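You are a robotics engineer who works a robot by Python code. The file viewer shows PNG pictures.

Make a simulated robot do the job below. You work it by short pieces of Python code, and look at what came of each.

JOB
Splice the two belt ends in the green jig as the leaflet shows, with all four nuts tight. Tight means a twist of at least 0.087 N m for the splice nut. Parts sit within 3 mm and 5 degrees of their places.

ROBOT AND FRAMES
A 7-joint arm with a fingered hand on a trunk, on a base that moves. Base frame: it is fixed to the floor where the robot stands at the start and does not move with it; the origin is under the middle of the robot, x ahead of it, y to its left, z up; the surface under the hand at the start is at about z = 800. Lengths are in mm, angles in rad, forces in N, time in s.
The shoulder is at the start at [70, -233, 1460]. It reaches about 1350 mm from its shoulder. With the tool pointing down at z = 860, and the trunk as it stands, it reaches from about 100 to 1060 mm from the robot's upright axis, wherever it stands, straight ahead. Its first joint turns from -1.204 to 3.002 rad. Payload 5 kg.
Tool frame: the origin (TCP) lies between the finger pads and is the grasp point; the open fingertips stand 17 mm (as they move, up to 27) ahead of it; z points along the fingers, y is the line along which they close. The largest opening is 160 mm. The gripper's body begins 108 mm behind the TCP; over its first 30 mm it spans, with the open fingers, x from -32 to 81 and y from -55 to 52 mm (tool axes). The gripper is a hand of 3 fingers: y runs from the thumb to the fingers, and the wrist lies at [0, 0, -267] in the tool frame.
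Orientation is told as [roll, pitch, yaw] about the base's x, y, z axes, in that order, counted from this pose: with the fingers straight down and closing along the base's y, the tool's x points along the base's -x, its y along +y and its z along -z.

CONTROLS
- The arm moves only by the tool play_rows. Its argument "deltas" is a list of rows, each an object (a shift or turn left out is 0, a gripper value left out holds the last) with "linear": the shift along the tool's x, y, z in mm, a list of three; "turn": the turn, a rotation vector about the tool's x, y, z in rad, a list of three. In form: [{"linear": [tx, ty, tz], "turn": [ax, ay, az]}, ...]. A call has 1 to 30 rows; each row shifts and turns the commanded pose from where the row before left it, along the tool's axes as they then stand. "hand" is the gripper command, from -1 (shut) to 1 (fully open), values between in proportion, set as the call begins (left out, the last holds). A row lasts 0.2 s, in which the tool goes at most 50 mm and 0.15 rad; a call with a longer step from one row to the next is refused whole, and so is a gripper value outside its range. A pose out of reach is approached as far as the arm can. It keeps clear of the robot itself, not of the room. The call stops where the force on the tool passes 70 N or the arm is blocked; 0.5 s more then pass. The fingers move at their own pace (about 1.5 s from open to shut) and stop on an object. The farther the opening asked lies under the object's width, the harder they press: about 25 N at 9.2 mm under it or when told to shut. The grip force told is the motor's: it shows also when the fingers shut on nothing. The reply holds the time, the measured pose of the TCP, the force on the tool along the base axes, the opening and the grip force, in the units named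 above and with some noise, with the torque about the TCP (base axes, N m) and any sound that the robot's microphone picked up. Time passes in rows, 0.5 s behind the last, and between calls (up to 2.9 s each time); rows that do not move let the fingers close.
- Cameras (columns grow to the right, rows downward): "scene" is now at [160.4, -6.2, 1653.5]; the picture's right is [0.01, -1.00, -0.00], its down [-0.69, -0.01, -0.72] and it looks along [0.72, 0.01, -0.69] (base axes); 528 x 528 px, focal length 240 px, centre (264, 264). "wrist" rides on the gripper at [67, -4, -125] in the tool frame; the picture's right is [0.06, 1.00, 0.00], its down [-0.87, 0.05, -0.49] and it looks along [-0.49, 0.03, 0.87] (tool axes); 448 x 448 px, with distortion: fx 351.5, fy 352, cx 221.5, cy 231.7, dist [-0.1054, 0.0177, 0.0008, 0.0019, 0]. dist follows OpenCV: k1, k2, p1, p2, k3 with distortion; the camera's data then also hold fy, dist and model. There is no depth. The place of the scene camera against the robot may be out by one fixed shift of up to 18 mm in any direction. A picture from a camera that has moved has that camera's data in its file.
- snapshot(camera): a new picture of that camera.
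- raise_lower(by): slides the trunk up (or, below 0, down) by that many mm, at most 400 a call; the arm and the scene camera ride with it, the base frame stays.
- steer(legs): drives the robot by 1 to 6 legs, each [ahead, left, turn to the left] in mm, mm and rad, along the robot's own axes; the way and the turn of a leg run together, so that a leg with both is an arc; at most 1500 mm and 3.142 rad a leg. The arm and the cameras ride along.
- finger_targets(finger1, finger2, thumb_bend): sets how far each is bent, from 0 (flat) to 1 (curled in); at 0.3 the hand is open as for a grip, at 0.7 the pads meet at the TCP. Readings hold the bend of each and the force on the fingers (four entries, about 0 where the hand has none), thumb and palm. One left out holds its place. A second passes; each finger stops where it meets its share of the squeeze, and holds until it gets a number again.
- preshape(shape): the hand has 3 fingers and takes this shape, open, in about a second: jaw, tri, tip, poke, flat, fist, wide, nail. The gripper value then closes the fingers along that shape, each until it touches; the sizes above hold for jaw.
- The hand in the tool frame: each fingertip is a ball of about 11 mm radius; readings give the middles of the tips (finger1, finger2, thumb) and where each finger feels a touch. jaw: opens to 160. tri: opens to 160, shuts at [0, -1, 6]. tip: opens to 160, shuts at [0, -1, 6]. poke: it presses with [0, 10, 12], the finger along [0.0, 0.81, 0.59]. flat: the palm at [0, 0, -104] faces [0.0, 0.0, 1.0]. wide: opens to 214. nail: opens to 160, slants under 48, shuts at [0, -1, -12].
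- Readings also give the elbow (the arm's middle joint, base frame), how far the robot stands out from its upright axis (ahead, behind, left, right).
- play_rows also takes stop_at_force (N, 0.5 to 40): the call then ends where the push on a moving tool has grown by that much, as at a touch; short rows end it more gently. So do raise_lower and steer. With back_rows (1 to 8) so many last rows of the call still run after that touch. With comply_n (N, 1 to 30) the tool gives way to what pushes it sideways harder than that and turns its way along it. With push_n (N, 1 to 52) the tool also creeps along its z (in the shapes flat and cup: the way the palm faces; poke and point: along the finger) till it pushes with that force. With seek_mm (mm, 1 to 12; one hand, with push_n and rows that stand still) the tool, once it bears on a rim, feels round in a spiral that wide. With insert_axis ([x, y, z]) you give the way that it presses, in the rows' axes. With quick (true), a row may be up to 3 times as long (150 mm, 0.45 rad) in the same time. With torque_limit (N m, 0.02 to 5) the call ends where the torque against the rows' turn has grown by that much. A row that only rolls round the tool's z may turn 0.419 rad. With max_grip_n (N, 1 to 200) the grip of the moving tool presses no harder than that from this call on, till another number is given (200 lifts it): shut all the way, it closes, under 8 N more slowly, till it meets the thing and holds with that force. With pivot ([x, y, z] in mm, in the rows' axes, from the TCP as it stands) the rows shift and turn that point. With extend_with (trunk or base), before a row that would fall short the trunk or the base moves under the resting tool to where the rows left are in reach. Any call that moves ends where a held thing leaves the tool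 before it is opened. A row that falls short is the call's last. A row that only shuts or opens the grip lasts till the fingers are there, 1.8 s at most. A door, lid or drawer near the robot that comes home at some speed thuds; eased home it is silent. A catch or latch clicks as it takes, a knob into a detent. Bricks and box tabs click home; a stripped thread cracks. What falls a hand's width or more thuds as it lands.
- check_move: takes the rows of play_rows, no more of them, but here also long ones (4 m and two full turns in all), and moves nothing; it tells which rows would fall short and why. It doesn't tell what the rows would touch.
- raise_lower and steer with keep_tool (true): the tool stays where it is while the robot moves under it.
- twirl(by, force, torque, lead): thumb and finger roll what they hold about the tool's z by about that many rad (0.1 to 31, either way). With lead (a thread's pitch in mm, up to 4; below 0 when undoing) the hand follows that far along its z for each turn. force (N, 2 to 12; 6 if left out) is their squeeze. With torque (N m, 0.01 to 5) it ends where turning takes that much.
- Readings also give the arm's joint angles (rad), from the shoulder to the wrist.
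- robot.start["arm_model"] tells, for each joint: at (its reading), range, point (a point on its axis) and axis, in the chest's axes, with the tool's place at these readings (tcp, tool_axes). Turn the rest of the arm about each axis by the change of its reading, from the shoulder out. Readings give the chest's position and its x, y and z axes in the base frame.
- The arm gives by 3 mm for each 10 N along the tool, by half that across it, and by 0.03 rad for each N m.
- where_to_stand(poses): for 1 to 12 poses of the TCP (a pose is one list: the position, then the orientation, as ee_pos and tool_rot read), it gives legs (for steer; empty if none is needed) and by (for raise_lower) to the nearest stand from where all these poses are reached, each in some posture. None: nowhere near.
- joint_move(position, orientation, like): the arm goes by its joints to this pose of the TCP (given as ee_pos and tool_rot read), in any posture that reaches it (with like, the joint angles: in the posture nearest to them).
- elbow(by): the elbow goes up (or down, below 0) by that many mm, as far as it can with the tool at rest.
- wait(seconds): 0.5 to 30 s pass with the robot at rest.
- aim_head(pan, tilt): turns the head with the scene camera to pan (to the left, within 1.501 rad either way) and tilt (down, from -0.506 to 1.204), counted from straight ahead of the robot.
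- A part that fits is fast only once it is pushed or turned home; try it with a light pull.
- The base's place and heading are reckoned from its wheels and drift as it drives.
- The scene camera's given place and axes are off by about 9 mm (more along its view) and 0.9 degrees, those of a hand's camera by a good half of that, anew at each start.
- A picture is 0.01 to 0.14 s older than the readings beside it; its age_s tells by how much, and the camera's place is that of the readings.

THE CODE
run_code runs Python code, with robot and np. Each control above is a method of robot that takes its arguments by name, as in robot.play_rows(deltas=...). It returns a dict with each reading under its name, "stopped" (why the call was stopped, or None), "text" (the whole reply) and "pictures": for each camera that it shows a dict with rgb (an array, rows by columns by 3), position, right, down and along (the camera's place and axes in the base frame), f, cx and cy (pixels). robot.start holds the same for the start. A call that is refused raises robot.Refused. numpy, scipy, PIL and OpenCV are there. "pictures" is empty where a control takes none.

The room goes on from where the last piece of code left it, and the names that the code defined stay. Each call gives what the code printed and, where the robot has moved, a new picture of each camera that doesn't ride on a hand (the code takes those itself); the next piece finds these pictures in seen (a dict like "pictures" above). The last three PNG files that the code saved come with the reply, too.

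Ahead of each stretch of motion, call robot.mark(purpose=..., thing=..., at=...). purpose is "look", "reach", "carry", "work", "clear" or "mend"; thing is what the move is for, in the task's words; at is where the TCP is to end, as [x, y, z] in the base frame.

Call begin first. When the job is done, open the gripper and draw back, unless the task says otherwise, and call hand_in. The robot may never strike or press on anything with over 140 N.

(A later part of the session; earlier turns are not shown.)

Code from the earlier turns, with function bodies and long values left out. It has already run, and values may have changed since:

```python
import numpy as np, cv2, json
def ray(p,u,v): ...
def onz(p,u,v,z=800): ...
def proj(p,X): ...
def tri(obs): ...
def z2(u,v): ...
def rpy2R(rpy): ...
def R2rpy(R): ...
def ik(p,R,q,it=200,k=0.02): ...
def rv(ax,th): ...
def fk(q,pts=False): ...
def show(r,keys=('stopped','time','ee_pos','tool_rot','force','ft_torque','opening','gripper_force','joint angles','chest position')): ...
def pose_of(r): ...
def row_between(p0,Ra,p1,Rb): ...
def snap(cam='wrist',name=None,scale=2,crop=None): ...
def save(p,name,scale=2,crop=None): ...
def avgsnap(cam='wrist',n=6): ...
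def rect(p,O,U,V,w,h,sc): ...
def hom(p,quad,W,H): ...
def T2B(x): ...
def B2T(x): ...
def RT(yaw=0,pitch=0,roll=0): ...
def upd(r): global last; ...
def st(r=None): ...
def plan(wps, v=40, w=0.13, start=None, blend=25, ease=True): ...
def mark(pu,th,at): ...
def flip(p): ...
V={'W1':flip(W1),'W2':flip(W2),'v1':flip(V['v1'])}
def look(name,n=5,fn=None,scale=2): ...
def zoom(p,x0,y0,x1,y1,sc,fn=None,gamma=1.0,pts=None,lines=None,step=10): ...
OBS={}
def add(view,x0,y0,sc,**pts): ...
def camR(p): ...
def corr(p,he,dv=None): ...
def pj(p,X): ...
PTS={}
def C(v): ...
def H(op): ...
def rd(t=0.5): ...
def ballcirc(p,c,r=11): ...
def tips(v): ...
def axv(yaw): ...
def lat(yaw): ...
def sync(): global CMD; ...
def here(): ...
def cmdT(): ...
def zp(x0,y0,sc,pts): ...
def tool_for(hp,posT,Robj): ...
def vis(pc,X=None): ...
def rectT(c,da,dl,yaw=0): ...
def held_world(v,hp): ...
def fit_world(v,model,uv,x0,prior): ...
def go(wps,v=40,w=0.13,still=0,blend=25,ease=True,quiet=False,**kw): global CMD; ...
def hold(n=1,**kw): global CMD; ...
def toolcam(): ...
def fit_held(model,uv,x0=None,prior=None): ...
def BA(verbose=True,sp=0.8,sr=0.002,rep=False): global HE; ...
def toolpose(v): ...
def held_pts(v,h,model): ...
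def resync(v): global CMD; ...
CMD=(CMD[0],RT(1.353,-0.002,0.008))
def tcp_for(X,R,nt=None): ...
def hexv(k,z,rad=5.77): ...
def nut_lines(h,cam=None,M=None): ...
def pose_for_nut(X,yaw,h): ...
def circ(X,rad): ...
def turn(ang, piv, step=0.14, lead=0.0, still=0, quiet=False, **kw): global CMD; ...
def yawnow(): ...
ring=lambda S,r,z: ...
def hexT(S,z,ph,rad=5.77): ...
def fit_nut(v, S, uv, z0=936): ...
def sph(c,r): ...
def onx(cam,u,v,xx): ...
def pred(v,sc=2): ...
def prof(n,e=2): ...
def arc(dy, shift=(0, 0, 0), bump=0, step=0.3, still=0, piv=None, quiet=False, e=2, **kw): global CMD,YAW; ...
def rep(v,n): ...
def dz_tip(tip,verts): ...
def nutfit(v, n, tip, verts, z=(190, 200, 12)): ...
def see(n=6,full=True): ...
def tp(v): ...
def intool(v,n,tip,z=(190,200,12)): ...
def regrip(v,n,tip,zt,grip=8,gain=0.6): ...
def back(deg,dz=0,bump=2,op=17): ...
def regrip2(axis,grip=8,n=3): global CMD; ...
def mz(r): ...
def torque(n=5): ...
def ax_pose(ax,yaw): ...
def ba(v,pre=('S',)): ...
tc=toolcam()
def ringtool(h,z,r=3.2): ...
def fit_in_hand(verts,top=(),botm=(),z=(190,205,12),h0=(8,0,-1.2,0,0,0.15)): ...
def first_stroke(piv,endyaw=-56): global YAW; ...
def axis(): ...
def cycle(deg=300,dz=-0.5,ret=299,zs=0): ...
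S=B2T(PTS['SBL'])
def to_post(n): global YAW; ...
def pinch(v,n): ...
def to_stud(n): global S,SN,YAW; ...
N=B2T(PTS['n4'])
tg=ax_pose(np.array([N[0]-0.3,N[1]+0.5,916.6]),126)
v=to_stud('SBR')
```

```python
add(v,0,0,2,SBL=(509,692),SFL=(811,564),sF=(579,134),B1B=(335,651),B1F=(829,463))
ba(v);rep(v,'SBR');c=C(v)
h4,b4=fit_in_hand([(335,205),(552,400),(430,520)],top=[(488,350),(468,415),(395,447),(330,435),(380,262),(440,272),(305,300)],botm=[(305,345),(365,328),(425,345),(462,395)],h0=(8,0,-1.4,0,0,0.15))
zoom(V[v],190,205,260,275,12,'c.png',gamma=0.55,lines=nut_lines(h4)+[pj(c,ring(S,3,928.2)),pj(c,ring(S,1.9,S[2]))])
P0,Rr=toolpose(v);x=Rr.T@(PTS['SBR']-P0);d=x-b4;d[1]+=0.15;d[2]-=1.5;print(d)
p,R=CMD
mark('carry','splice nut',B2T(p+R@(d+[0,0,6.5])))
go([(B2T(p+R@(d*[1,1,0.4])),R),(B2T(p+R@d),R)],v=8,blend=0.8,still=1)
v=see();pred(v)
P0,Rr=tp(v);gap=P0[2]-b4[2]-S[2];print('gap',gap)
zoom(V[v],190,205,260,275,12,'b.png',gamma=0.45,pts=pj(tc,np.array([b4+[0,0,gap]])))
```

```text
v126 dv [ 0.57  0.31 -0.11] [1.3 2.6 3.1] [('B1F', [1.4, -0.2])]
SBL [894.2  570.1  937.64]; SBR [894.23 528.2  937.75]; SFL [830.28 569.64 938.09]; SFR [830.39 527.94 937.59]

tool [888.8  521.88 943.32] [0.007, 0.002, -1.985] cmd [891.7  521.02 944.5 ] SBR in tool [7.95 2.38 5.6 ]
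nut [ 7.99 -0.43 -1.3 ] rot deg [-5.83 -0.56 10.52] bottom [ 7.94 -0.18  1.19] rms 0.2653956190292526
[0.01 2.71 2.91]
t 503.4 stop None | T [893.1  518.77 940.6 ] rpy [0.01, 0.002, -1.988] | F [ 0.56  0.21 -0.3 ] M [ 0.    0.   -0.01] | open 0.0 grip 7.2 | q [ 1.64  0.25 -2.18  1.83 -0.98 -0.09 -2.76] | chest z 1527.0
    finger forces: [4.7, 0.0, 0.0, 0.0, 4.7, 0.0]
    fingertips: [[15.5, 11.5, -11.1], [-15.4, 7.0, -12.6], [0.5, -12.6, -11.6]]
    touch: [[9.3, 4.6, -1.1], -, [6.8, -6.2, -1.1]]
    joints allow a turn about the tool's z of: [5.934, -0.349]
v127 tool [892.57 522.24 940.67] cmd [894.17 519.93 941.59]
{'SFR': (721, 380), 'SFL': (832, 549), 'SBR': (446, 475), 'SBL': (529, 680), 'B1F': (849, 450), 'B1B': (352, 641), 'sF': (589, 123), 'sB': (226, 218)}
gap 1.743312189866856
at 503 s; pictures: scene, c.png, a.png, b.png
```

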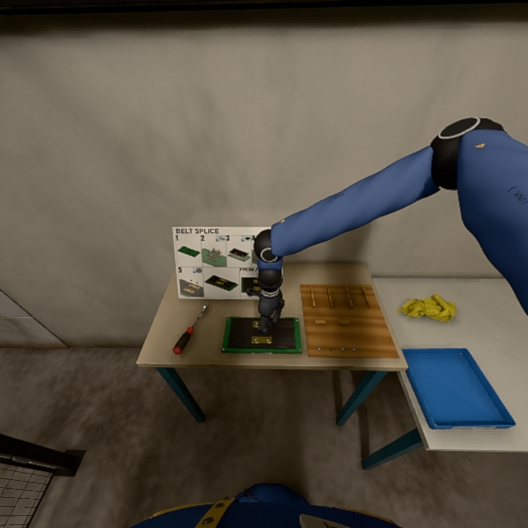

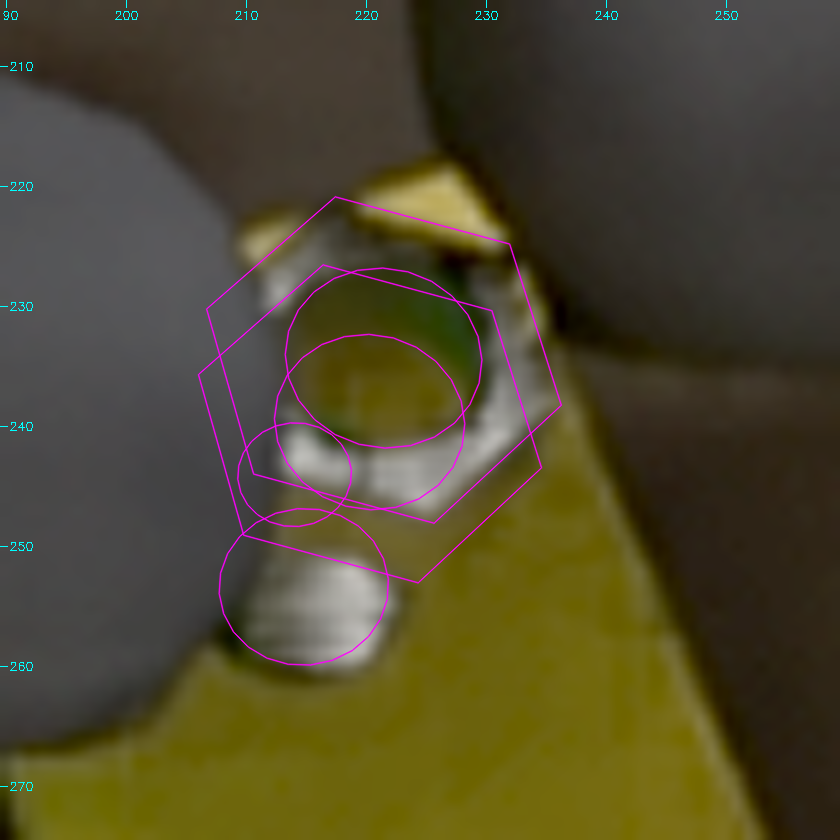

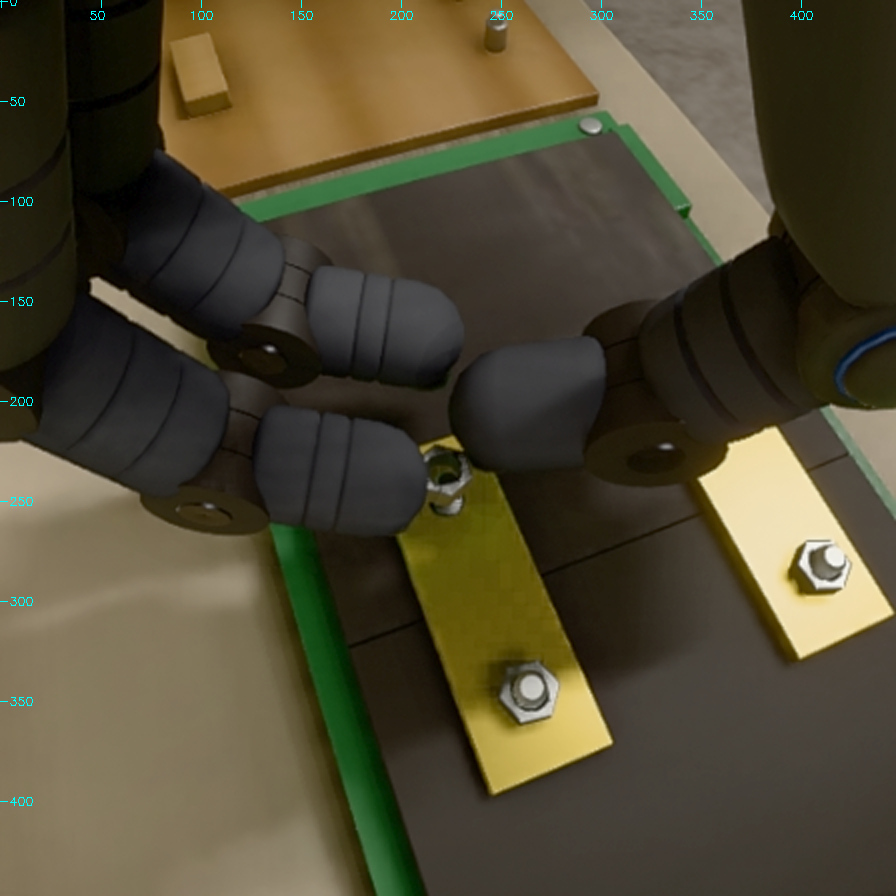

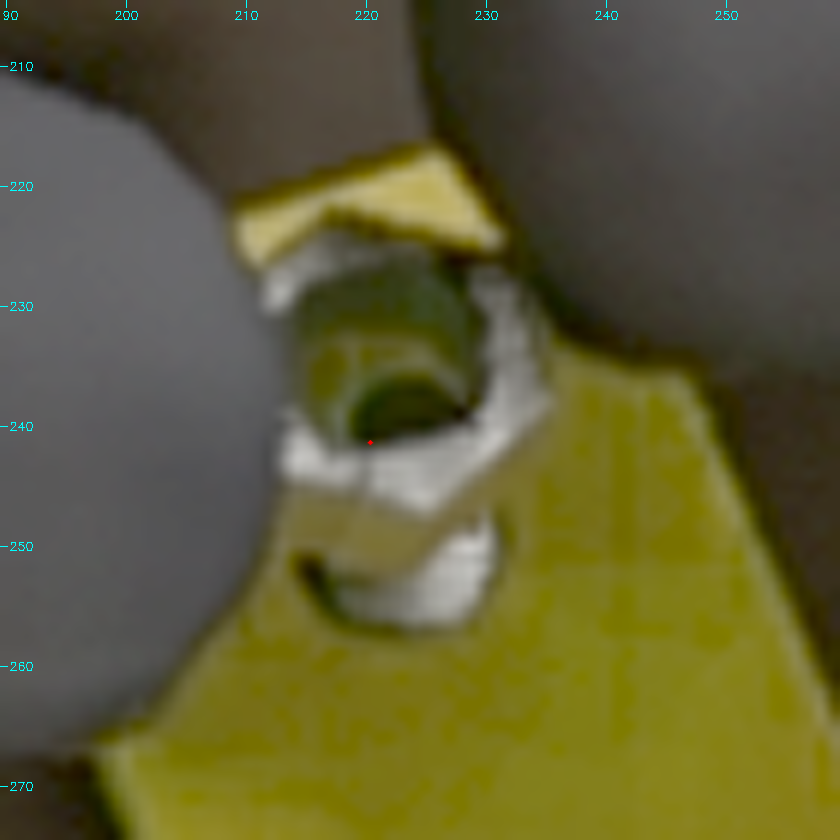

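```python
p,R=CMD
go((B2T(p+R@np.array([-0.3,-1.1,1.0])),R),v=8,ease=False,still=1)
v=see(5,False)
P0,Rr=tp(v);gap=P0[2]-b4[2]-S[2];print('gap',gap)
zoom(V[v],190,205,260,275,12,'b.png',gamma=0.45,pts=pj(tc,np.array([b4+[0,0,0.7]])))
```

```text
t 503.9 stop None | T [892.01 519.11 938.3 ] rpy [0.01, 0.002, -1.988] | F [0.96 0.57 1.1 ] M [-0.02 -0.01 -0.01] | open 0.0 grip 7.0 | q [ 1.64  0.25 -2.18  1.83 -0.98 -0.1  -2.76] | chest z 1527.0
    finger forces: [4.7, 0.0, 0.0, 0.0, 4.8, 0.0]
    fingertips: [[15.5, 11.5, -11.1], [-15.4, 7.0, -12.6], [0.5, -12.6, -11.6]]
    touch: [[8.9, 4.7, -0.6], -, [7.6, -5.8, -1.0]]
    joints allow a turn about the tool's z of: [5.934, -0.349]
v128 tool [891.54 521.4  939.28] cmd [893.05 520.11 940.59]
gap 0.35531979179063455
at 504 s; pictures: scene, b.png
```

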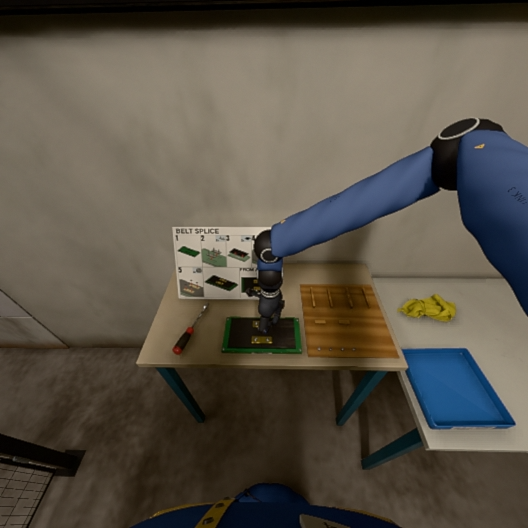

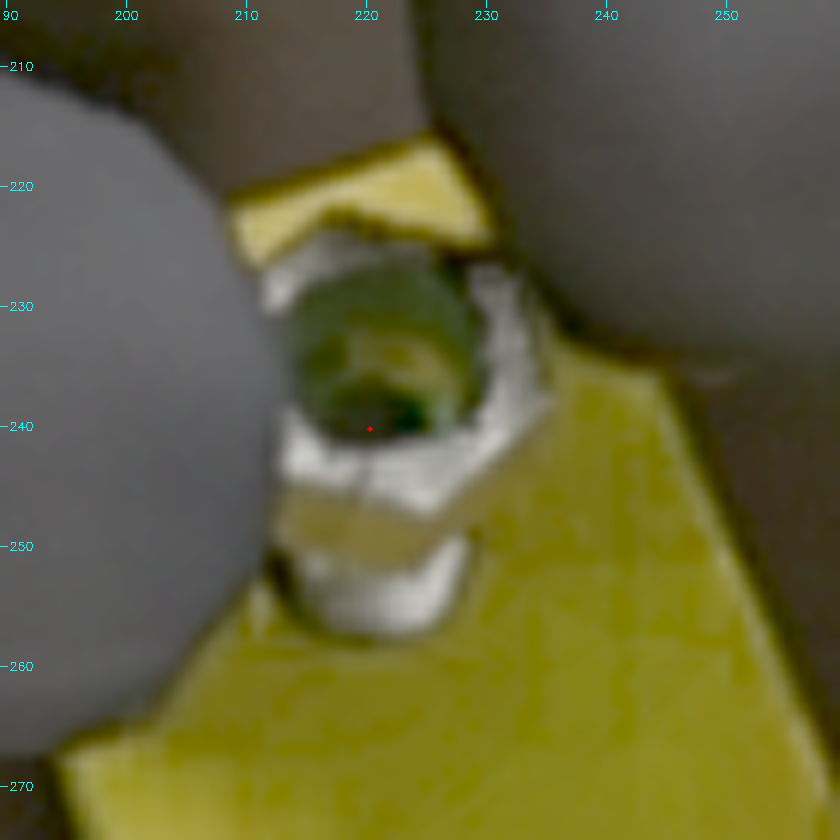

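```python
p,R=CMD
r=go((B2T(p+R@np.array([0.1,0,6.5])),R),v=1.0,ease=False,still=1,stop_at_force=2.5)
v=see(4,False)
zoom(V[v],190,205,260,275,12,'b.png',gamma=0.5)
```

```text
t 505.9 stop stopped in row 7: the force on the tool changed by as much as was asked; the commanded pose now lies on the row's line, as far along as the tool got | T [890.12 519.04 934.  ] rpy [0.01, 0.002, -1.986] | F [-2.07  0.4   0.2 ] M [-0.01 -0.01  0.  ] | open 0.0 grip 7.2 | q [ 1.63  0.25 -2.19  1.82 -0.98 -0.1  -2.76] | chest z 1527.0
    finger forces: [5.1, 0.1, 0.1, 0.1, 6.8, 0.1]
    fingertips: [[15.3, 12.5, -10.7], [-14.4, 5.8, -12.7], [0.5, -12.6, -11.6]]
    touch: [[8.6, 5.5, -2.2], -, [7.5, -4.9, -1.2]]
    joints allow a turn about the tool's z of: [5.934, -0.349]
    stopped in row 7: the force on the tool changed by as much as was asked; the commanded pose now lies on the row's line, as far along as the tool got
v129 tool [889.69 519.47 933.93] cmd [893.09 520.2  934.09]
at 506 s; pictures: scene, b.png
```

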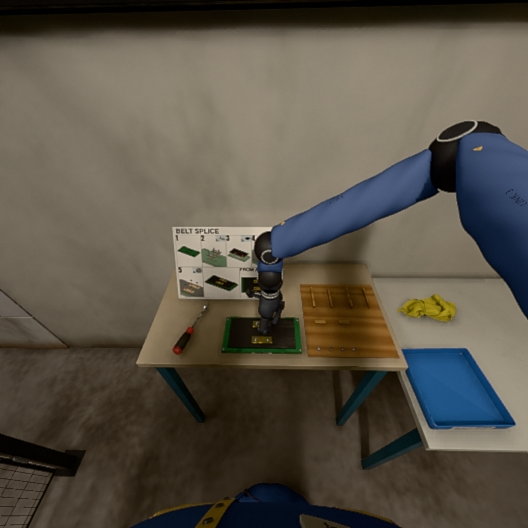

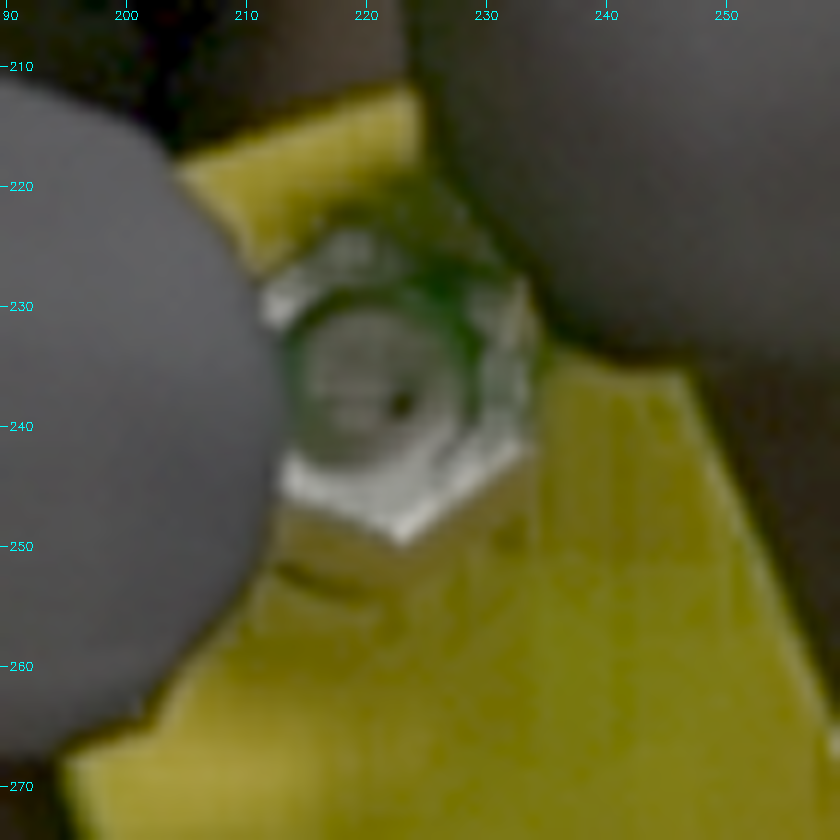

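```python
mark('work','splice nut',ax_pose([S[0],S[1],932.3],-56)[0])
r=first_stroke([8.2,-0.3,0])
v=see(3,False);zoom(V[v],190,200,260,270,12,'c.png',gamma=0.55)
if not r['stopped']:
    mark('work','splice nut',ax_pose([S[0],S[1],932.5],242)[0])
    back(298,dz=933.2-cmdT()[2],bump=3.5)
v=see();pred(v)
```

```text
t 509.2 stop None | T [889.31 533.37 933.  ] rpy [-0.008, 0.003, 2.197] | F [-1.8   0.82  0.8 ] M [-0.04  0.01  0.04] | open 0.0 grip 7.0 | q [ 1.43  0.32 -1.9   1.78 -1.23 -0.22 -0.75] | chest z 1526.9
    finger forces: [6.3, 0.1, 0.0, 0.0, 6.6, 0.1]
    fingertips: [[15.3, 12.5, -10.7], [-14.4, 5.8, -12.7], [0.0, -13.2, -12.4]]
    touch: [[8.2, 5.4, -1.2], -, [7.8, -4.9, -0.8]]
    joints allow a turn about the tool's z of: [3.84, -2.443]
t 513.2 stop None | T [897.33 519.19 932.3 ] rpy [-0.001, -0.004, -0.983] | F [-0.84 -0.32  1.5 ] M [-0.01  0.01  0.01] | open 0.0 grip 6.7 | q [ 1.44  0.34 -1.91  1.77 -1.22 -0.2   2.4 ] | chest z 1530.2
    finger forces: [5.6, 0.0, 0.0, 0.1, 6.0, 0.0]
    fingertips: [[15.3, 12.5, -10.7], [-14.4, 5.8, -12.7], [0.0, -13.2, -12.4]]
    touch: [[7.8, 5.3, -0.6], -, [6.4, -5.0, -2.2]]
    joints allow a turn about the tool's z of: [0.698, -5.585]
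    yaw -56.0 axis cmd [896.15 527.81 933.  ]
v130 tool [897.08 521.22 932.47] cmd [900.98 521.18 933.  ]
t 518.7 stop None | T [891.19 518.16 932.6 ] rpy [0.012, 0.001, -2.056] | F [-0.25 -0.2  -0.1 ] M [-0.02 -0.06 -0.02] | open 16.7 grip 0.0 | q [ 1.67  0.21 -2.26  1.82 -0.91 -0.08 -2.67] | chest z 1532.8
    finger forces: [0.0, 0.1, 0.0, 0.0, 0.1, 0.0]
    fingertips: [[14.7, 18.6, -11.4], [-14.2, 18.7, -11.9], [0.4, -20.5, -12.5]]
    joints allow a turn about the tool's z of: [5.76, -0.349]
    yaw 242.0 axis cmd [896.24 527.15 933.2 ]
v131 tool [892.   520.21 932.24] cmd [893.2  520.15 933.2 ]
{'SFR': (728, 349), 'SFL': (858, 517), 'SBR': (449, 466), 'SBL': (555, 676), 'B1F': (861, 415), 'B1B': (360, 649), 'sF': (566, 100), 'sB': (195, 215)}
at 519 s; pictures: scene, c.png, b.png, a.png
```

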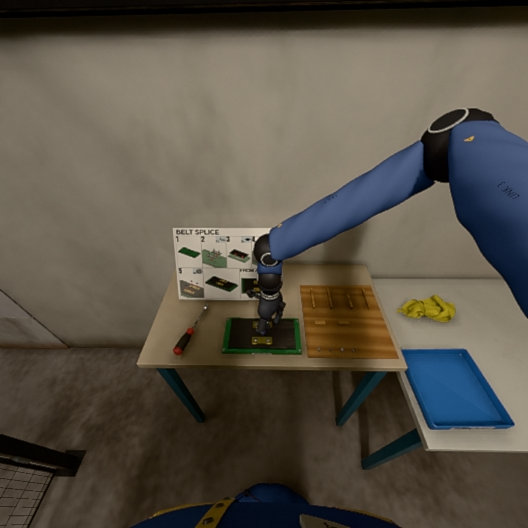

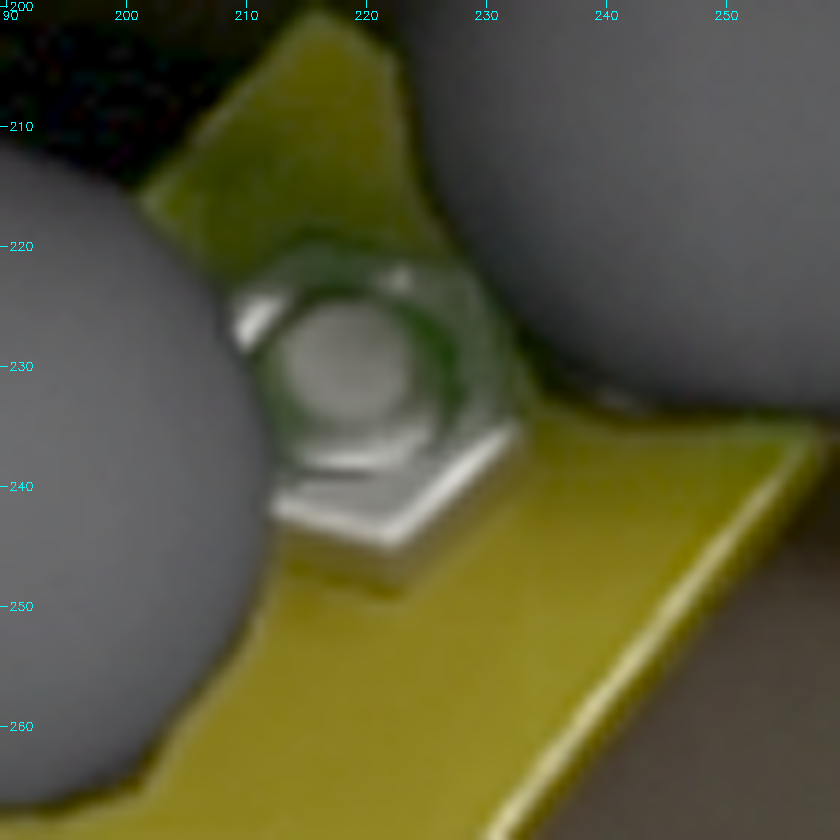

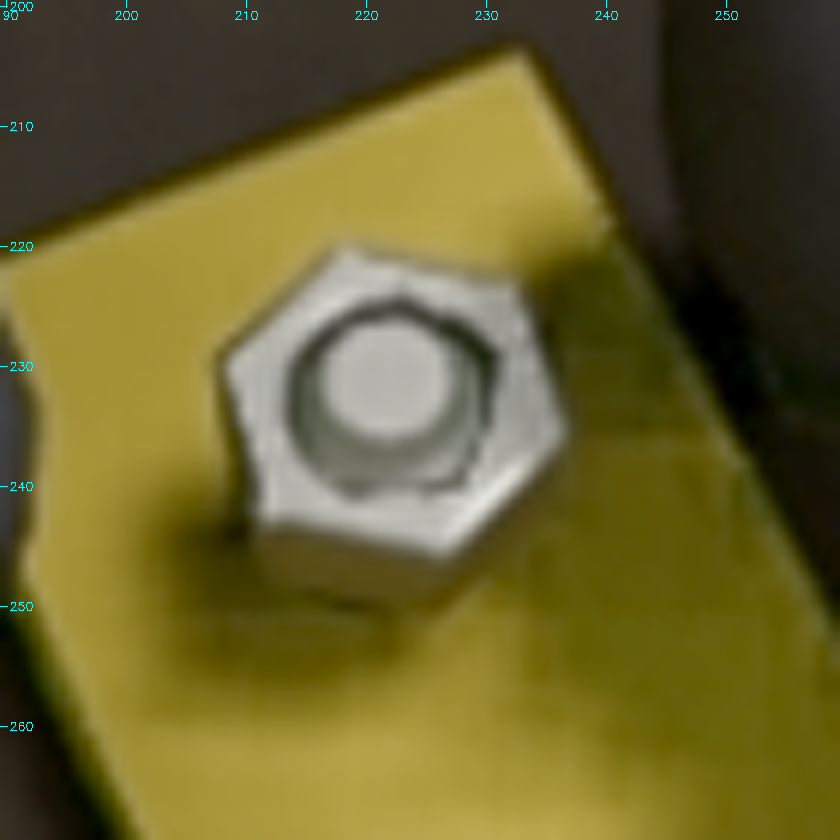

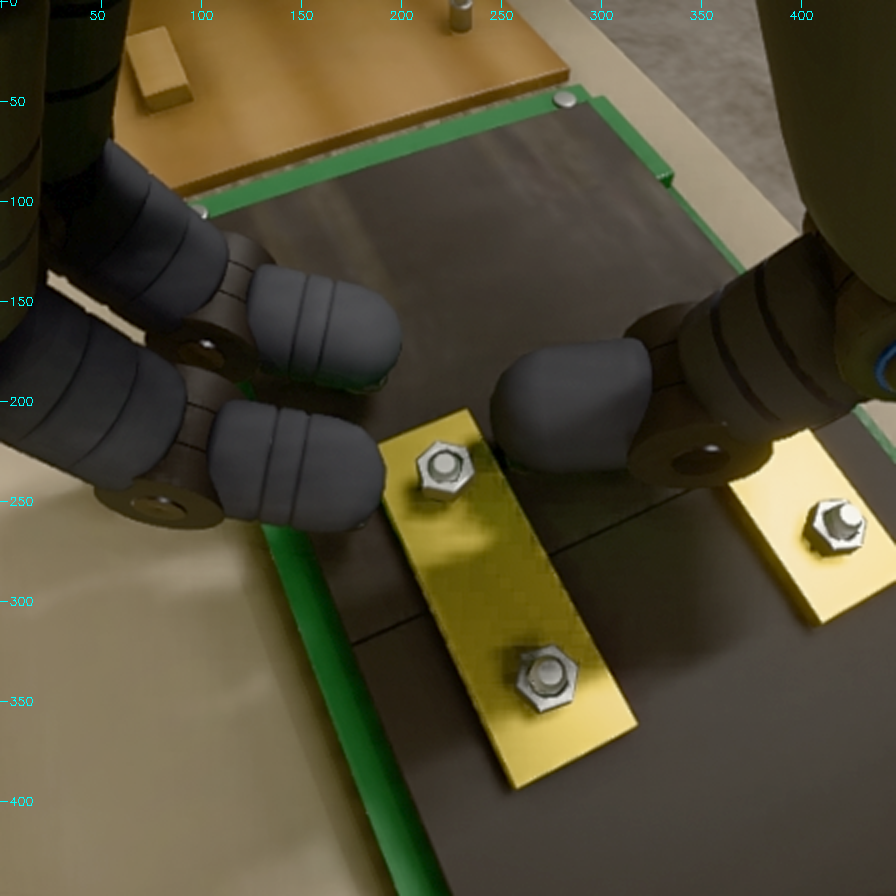

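```python
nutfit(v,'SBR',(385,378),[(344,242),(517,284),(570,432),(445,560),(256,523),(217,358)]);del OBS[(v,'SBR')];print(intool(v,'SBR',(385,378)))
cycle(300,dz=0.3,zs=-0.6,ret=300)
v=see(4,False)
cycle(300,dz=0.6,zs=-1.0,ret=300)
v=see();pred(v)
```

```text
v131 nut top 936.34 (tip-1.41) flats 51.8
(array([ 7.55, -0.71, -5.51]), np.float64(932.2392243230806))
  grip [2.2, 0.0, 0.0, 0.0, 2.1, 0.1] [[9.3, 3.7, -1.5], None, [7.1, -5.9, -1.9]] [ 1.05  0.61 -0.4 ]
t 526.0 stop None | T [898.56 521.58 932.8 ] rpy [0.004, -0.003, -1.01] | F [-1.3  0.9  1.1] M [-0.02  0.    0.  ] | open 0.1 grip 7.7 | q [ 1.4   0.35 -1.86  1.76 -1.26 -0.24  2.41] | chest z 1535.7
    finger forces: [6.7, 0.1, 0.1, 0.0, 6.5, 0.1]
    fingertips: [[15.1, 11.3, -9.5], [-14.6, 6.2, -13.2], [0.0, -13.2, -11.8]]
    touch: [[8.8, 5.0, -0.6], -, [7.1, -5.2, -1.2]]
    joints allow a turn about the tool's z of: [0.524, -5.585]
    yaw -58.0 axis cmd [896.24 527.15 932.6 ]
v132 tool [897.12 523.14 933.39] cmd [900.77 521.02 932.6 ]
t 531.8 stop None | T [892.56 519.64 931.8 ] rpy [0.008, 0.004, -2.053] | F [0.28 0.11 0.  ] M [0.01 0.01 0.02] | open 17.2 grip 0.0 | q [ 1.67  0.21 -2.26  1.82 -0.9  -0.07 -2.67] | chest z 1529.2
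    finger forces: [0.0, 0.0, 0.0, 0.0, 0.1, 0.0]
    fingertips: [[16.1, 19.3, -11.7], [-14.4, 19.1, -11.3], [0.0, -21.7, -13.1]]
    joints allow a turn about the tool's z of: [5.76, -0.349]
    yaw 242.0 axis cmd [896.24 527.15 932.9 ]
v133 tool [892.35 521.42 933.22] cmd [893.2  520.15 932.9 ]
  grip [5.1, 0.0, 0.0, 0.0, 5.9, 0.0] [[8.9, 3.6, -2.2], None, [7.1, -5.9, -2.0]] [ 0.03  0.76 -0.4 ]
t 539.1 stop None | T [898.5 519.2 932.4] rpy [0.007, -0.007, -1.01] | F [-2.32  1.9   1.3 ] M [-0.02 -0.02  0.02] | open 0.4 grip 8.2 | q [ 1.41  0.35 -1.87  1.76 -1.26 -0.23  2.42] | chest z 1532.1
    finger forces: [6.3, 0.1, 0.0, 0.0, 6.1, 0.1]
    fingertips: [[15.5, 12.2, -10.9], [-14.7, 7.4, -14.4], [-1.0, -12.7, -12.9]]
    touch: [[9.2, 5.6, -0.5], -, [7.2, -5.0, -1.2]]
    joints allow a turn about the tool's z of: [0.524, -5.585]
    yaw -58.0 axis cmd [896.24 527.15 931.9 ]
v134 tool [898.17 522.15 933.1 ] cmd [900.77 521.02 931.9 ]
t 544.7 stop None | T [890.47 518.1  933.4 ] rpy [0.011, 0.004, -2.051] | F [ 0.66 -0.61  0.5 ] M [ 0.03  0.02 -0.02] | open 16.6 grip 0.1 | q [ 1.67  0.21 -2.27  1.82 -0.89 -0.07 -2.67] | chest z 1531.8
    finger forces: [0.0, 0.1, 0.0, 0.0, 0.0, 0.0]
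    fingertips: [[15.1, 18.7, -12.3], [-15.5, 18.6, -12.0], [0.5, -20.8, -13.5]]
    joints allow a turn about the tool's z of: [5.76, -0.349]
    yaw 242.0 axis cmd [896.24 527.15 932.5 ]
v135 tool [890.19 520.37 933.53] cmd [893.2  520.15 932.5 ]
{'SFR': (719, 357), 'SFL': (846, 525), 'SBR': (440, 472), 'SBL': (542, 682), 'B1F': (852, 422), 'B1B': (351, 653), 'sF': (562, 104), 'sB': (191, 218)}
at 545 s; pictures: scene, c.png, b.png, a.png
```

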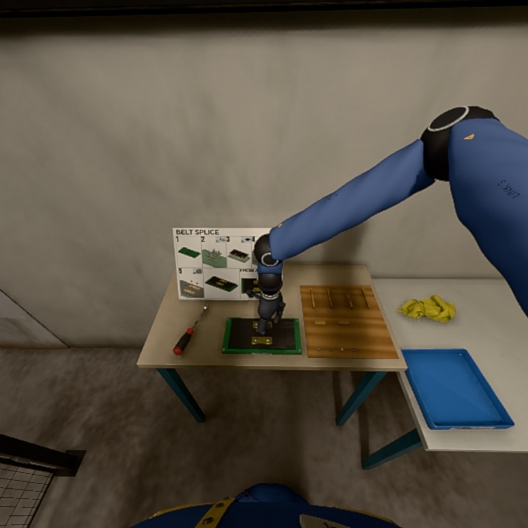

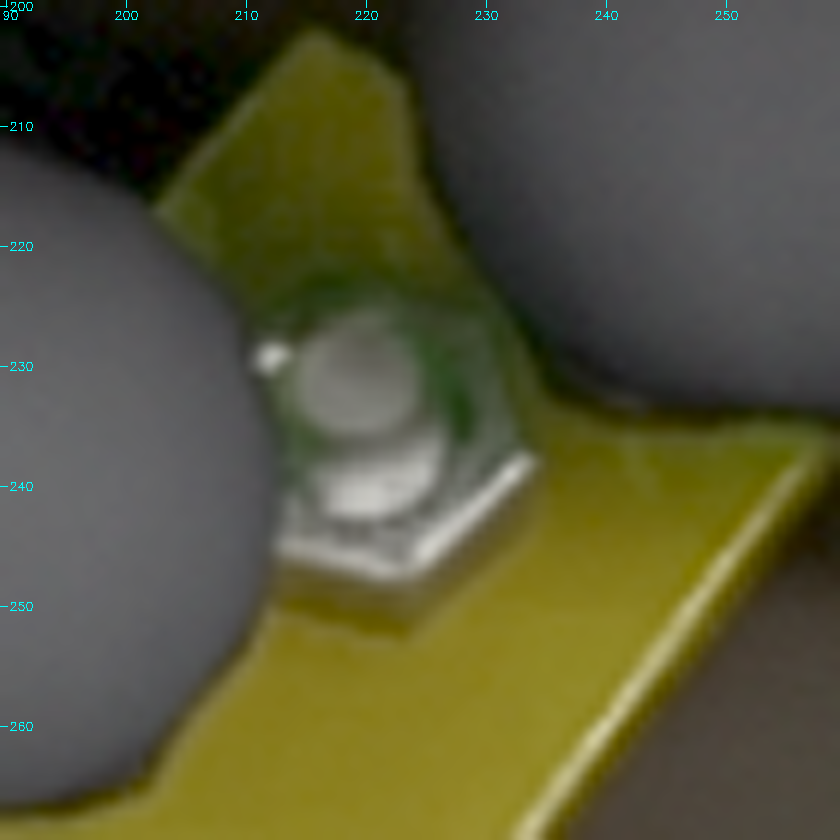

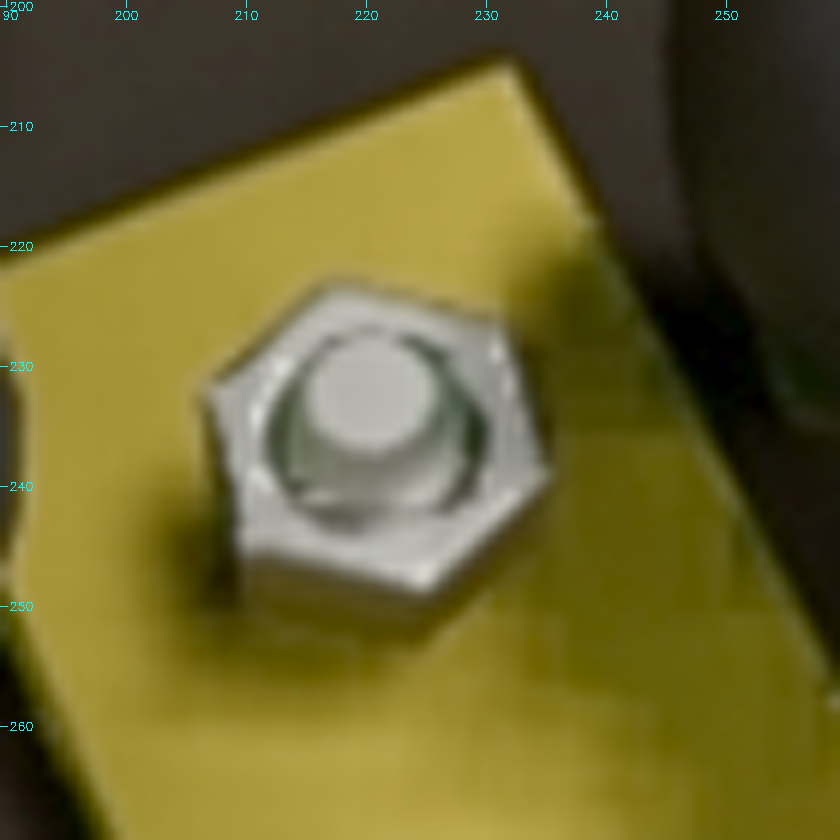

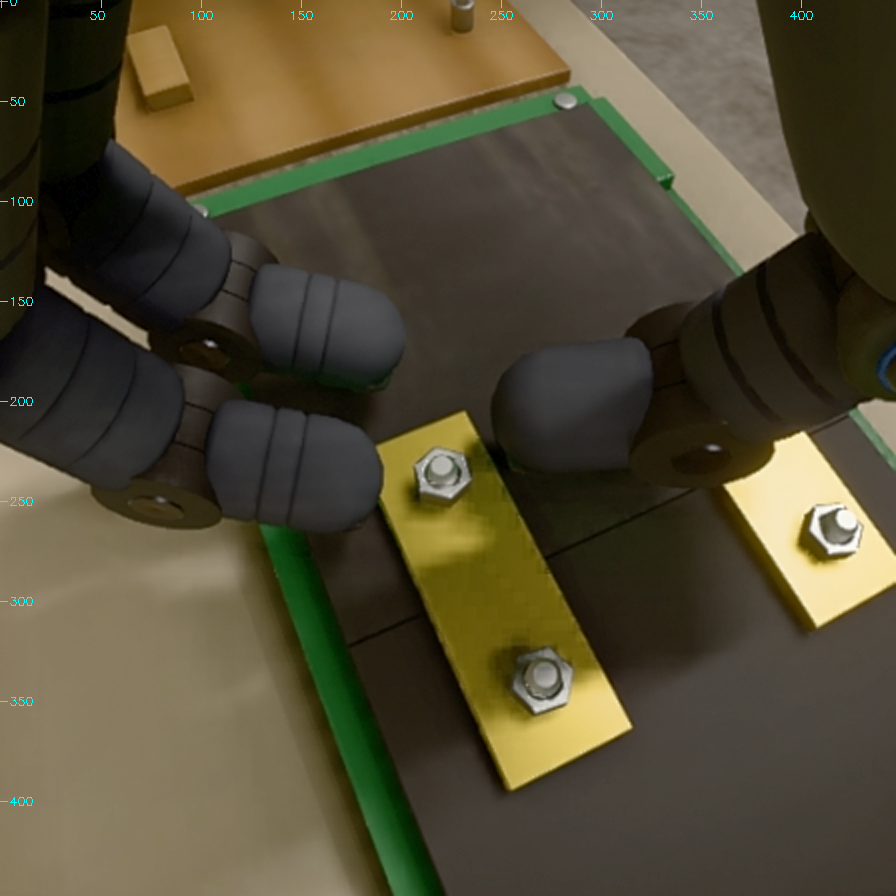

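```python
add(v,0,0,2,SBL=(545,676),SFL=(848,520),sF=(566,101),B1B=(350,646));add(v,190,200,12,SBR=(372,391))
ba(v);rep(v,'SBR')
nutfit(v,'SBR',(372,391),[(337,280),(506,322),(553,476),(428,593),(239,550),(204,390)])
P0,_=toolpose(v);dz=931.7-P0[2];print(dz)
mark('work','splice nut',cmdT()+[0,0,dz])
go((cmdT()+[0,0,dz],CMD[1]),v=10,quiet=True,ease=False)
cycle(300,dz=-0.2,zs=-1.6,ret=180)
v=see();pred(v)
```

```text
v135 dv [ 0.63  0.82 -0.83] [-0.1  0.8  3.9] []
SBL [894.19 570.08 937.66]; SBR [894.22 528.17 937.75]; SFL [830.29 569.61 938.1 ]; SFR [830.39 527.92 937.59]

tool [890.96 521.08 932.73] [0.008, 0.003, -2.047] cmd [893.2  520.15 932.5 ] SBR in tool [ 7.81 -0.31 -5.  ]
v135 nut top 934.71 (tip-3.04) flats 50.5
-1.0292899181471284
  grip [4.5, 0.0, 0.1, 0.0, 4.7, 0.0] [[9.2, 4.8, -1.1], None, [6.8, -5.4, -2.1]] [-0.13  0.91  0.3 ]
t 552.6 stop None | T [895.72 520.61 930.2 ] rpy [0.004, -0.004, -1.007] | F [-1.8   1.67  3.8 ] M [0.03 0.   0.06] | open 0.1 grip 7.9 | q [ 1.4   0.35 -1.87  1.76 -1.25 -0.24  2.41] | chest z 1535.1
    finger forces: [7.1, 0.0, 0.0, 0.0, 6.8, 0.1]
    fingertips: [[14.8, 12.2, -11.1], [-15.4, 5.7, -14.0], [-0.6, -12.7, -12.6]]
    touch: [[9.6, 4.6, -1.1], -, [7.6, -5.3, -2.1]]
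    joints allow a turn about the tool's z of: [0.524, -5.585]
    yaw -58.0 axis cmd [896.24 527.15 929.87]
v136 tool [897.38 521.86 929.67] cmd [900.77 521.02 929.87]
t 557.5 stop None | T [889.33 533.06 930.2 ] rpy [-0.006, 0.007, 2.136] | F [-1.25 -0.36 -0.3 ] M [-0.01 -0.04 -0.04] | open 17.0 grip 0.2 | q [ 1.61  0.23 -2.16  1.8  -1.   -0.1  -0.6 ] | chest z 1528.3
    finger forces: [0.0, 0.0, 0.0, 0.0, 0.0, 0.1]
    fingertips: [[14.3, 19.6, -13.1], [-15.1, 19.1, -11.4], [0.4, -21.0, -13.7]]
    joints allow a turn about the tool's z of: [3.665, -2.443]
    yaw 122.0 axis cmd [896.24 527.15 929.67]
v137 tool [891.43 533.22 929.61] cmd [891.7  533.27 929.67]
{'SFR': (196, 292), 'SFL': (324, 179), 'SBR': (439, 448), 'SBL': (557, 303), 'B1F': (198, 225), 'B1B': (611, 473), 'sFL': (484, 18), 'sBL': (814, 160)}
at 558 s; pictures: scene, c.png, b.png, a.png
```

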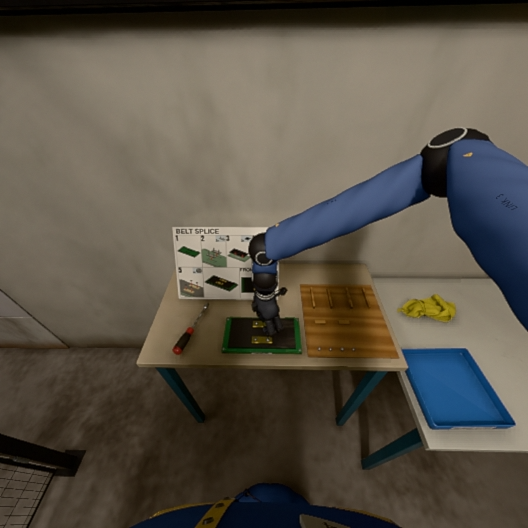

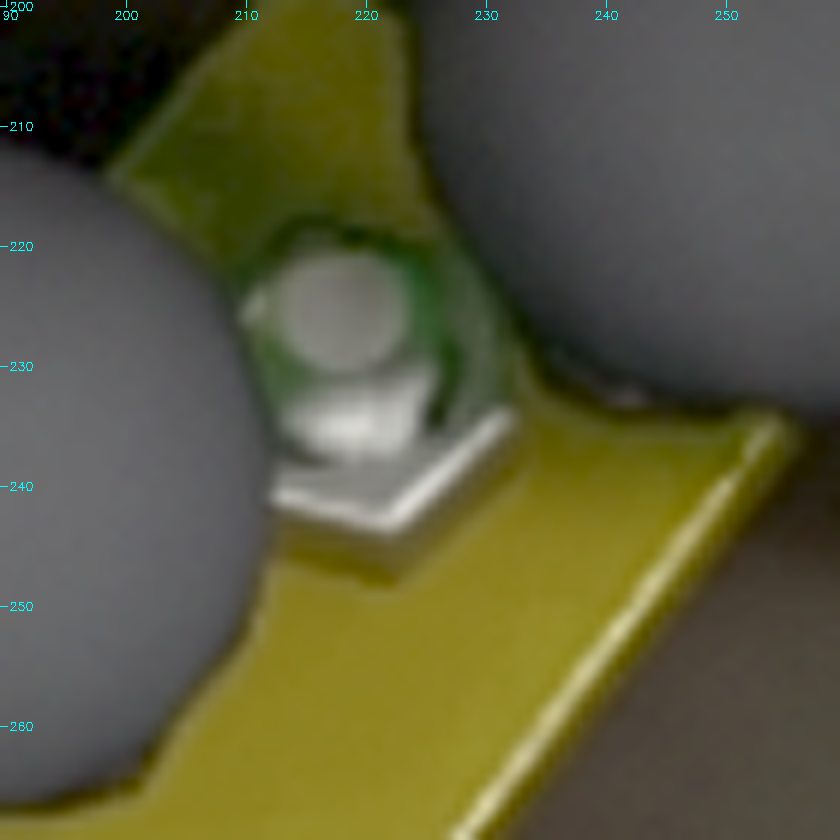

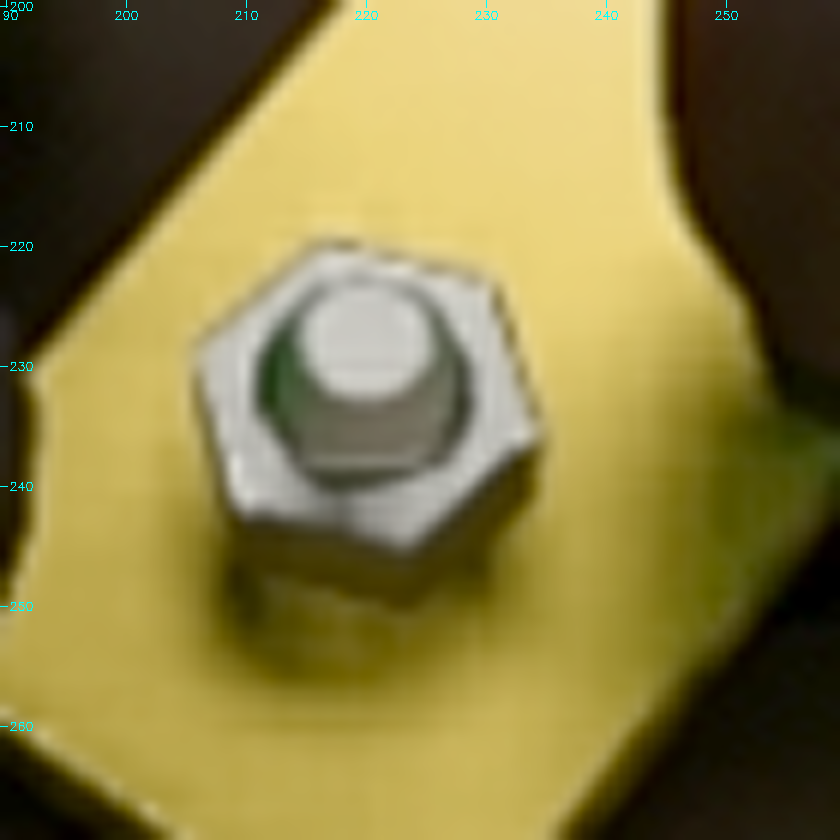

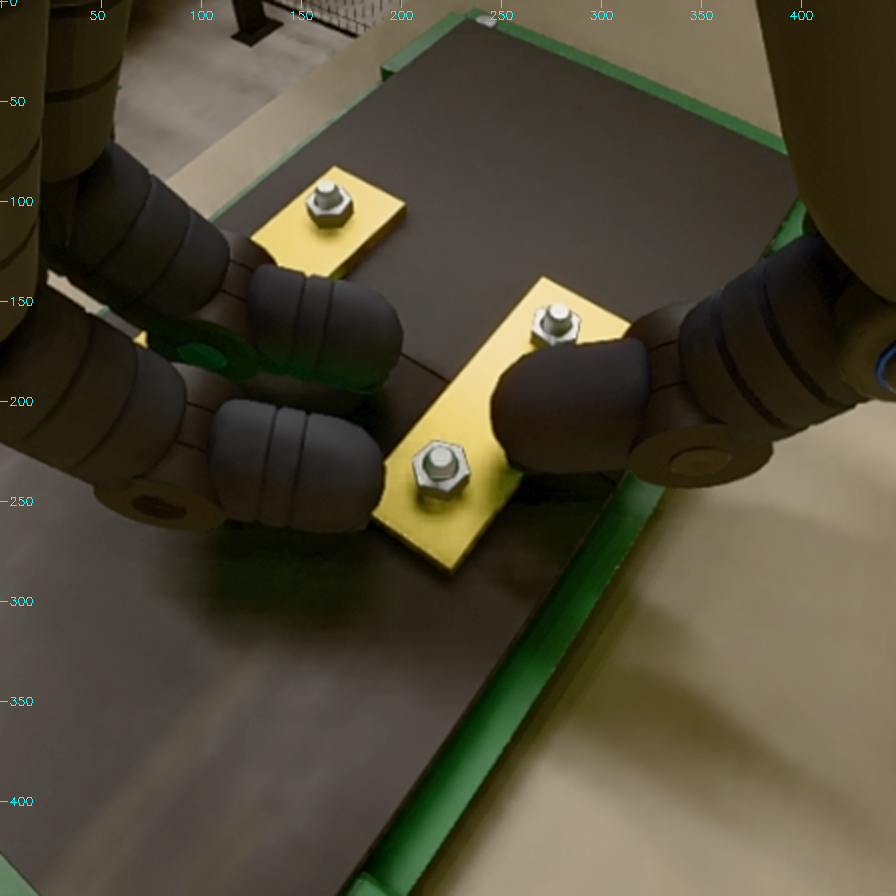

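```python
nutfit(v,'SBR',(364,340),[(326,240),(494,284),(545,438),(408,551),(235,513),(192,353)]);del OBS[(v,'SBR')];print(intool(v,'SBR',(364,340)))
cycle(180,dz=0,zs=-0.1,ret=180)
v=see();pred(v)
```

```text
v137 nut top 933.93 (tip-3.83) flats 50.3
(array([ 7.59, -0.07, -8.08]), np.float64(929.6142400722781))
  grip [3.5, 0.1, 0.0, 0.0, 4.3, 0.1] [[8.9, 4.1, -1.6], None, [6.9, -5.2, -1.9]] [1.02 0.7  0.  ]
t 563.0 stop None | T [898.31 519.98 930.7 ] rpy [0.002, -0.007, -1.01] | F [-0.83 -0.63  1.  ] M [-0.01  0.02  0.04] | open 0.2 grip 8.2 | q [ 1.43  0.34 -1.9   1.76 -1.23 -0.22  2.43] | chest z 1532.1
    finger forces: [5.9, 0.0, 0.1, 0.0, 7.3, 0.0]
    fingertips: [[14.7, 11.5, -11.7], [-14.6, 5.5, -13.8], [-0.2, -13.2, -12.6]]
    touch: [[9.2, 4.0, -2.5], -, [6.7, -4.5, -0.9]]
    joints allow a turn about the tool's z of: [0.524, -5.585]
    yaw -58.0 axis cmd [896.24 527.15 929.57]
v138 tool [898.43 521.55 930.44] cmd [900.77 521.02 929.57]
t 567.6 stop None | T [889.63 533.39 928.8 ] rpy [-0.006, 0.008, 2.135] | F [ 0.33 -0.3   0.3 ] M [-0.03  0.02  0.01] | open 16.0 grip 0.2 | q [ 1.62  0.22 -2.19  1.8  -0.97 -0.1  -0.59] | chest z 1533.4
    finger forces: [0.0, 0.1, 0.0, 0.1, 0.1, 0.1]
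    fingertips: [[15.6, 19.6, -10.9], [-15.2, 19.4, -11.6], [-0.7, -19.9, -12.5]]
    joints allow a turn about the tool's z of: [3.665, -2.443]
    yaw 122.0 axis cmd [896.24 527.15 929.57]
v139 tool [890.97 533.14 930.18] cmd [891.7  533.27 929.57]
{'SFR': (199, 294), 'SFL': (326, 181), 'SBR': (441, 450), 'SBL': (559, 306), 'B1F': (200, 227), 'B1B': (613, 475), 'sFL': (485, 19), 'sBL': (815, 161)}
at 568 s; pictures: scene, c.png, b.png, a.png
```

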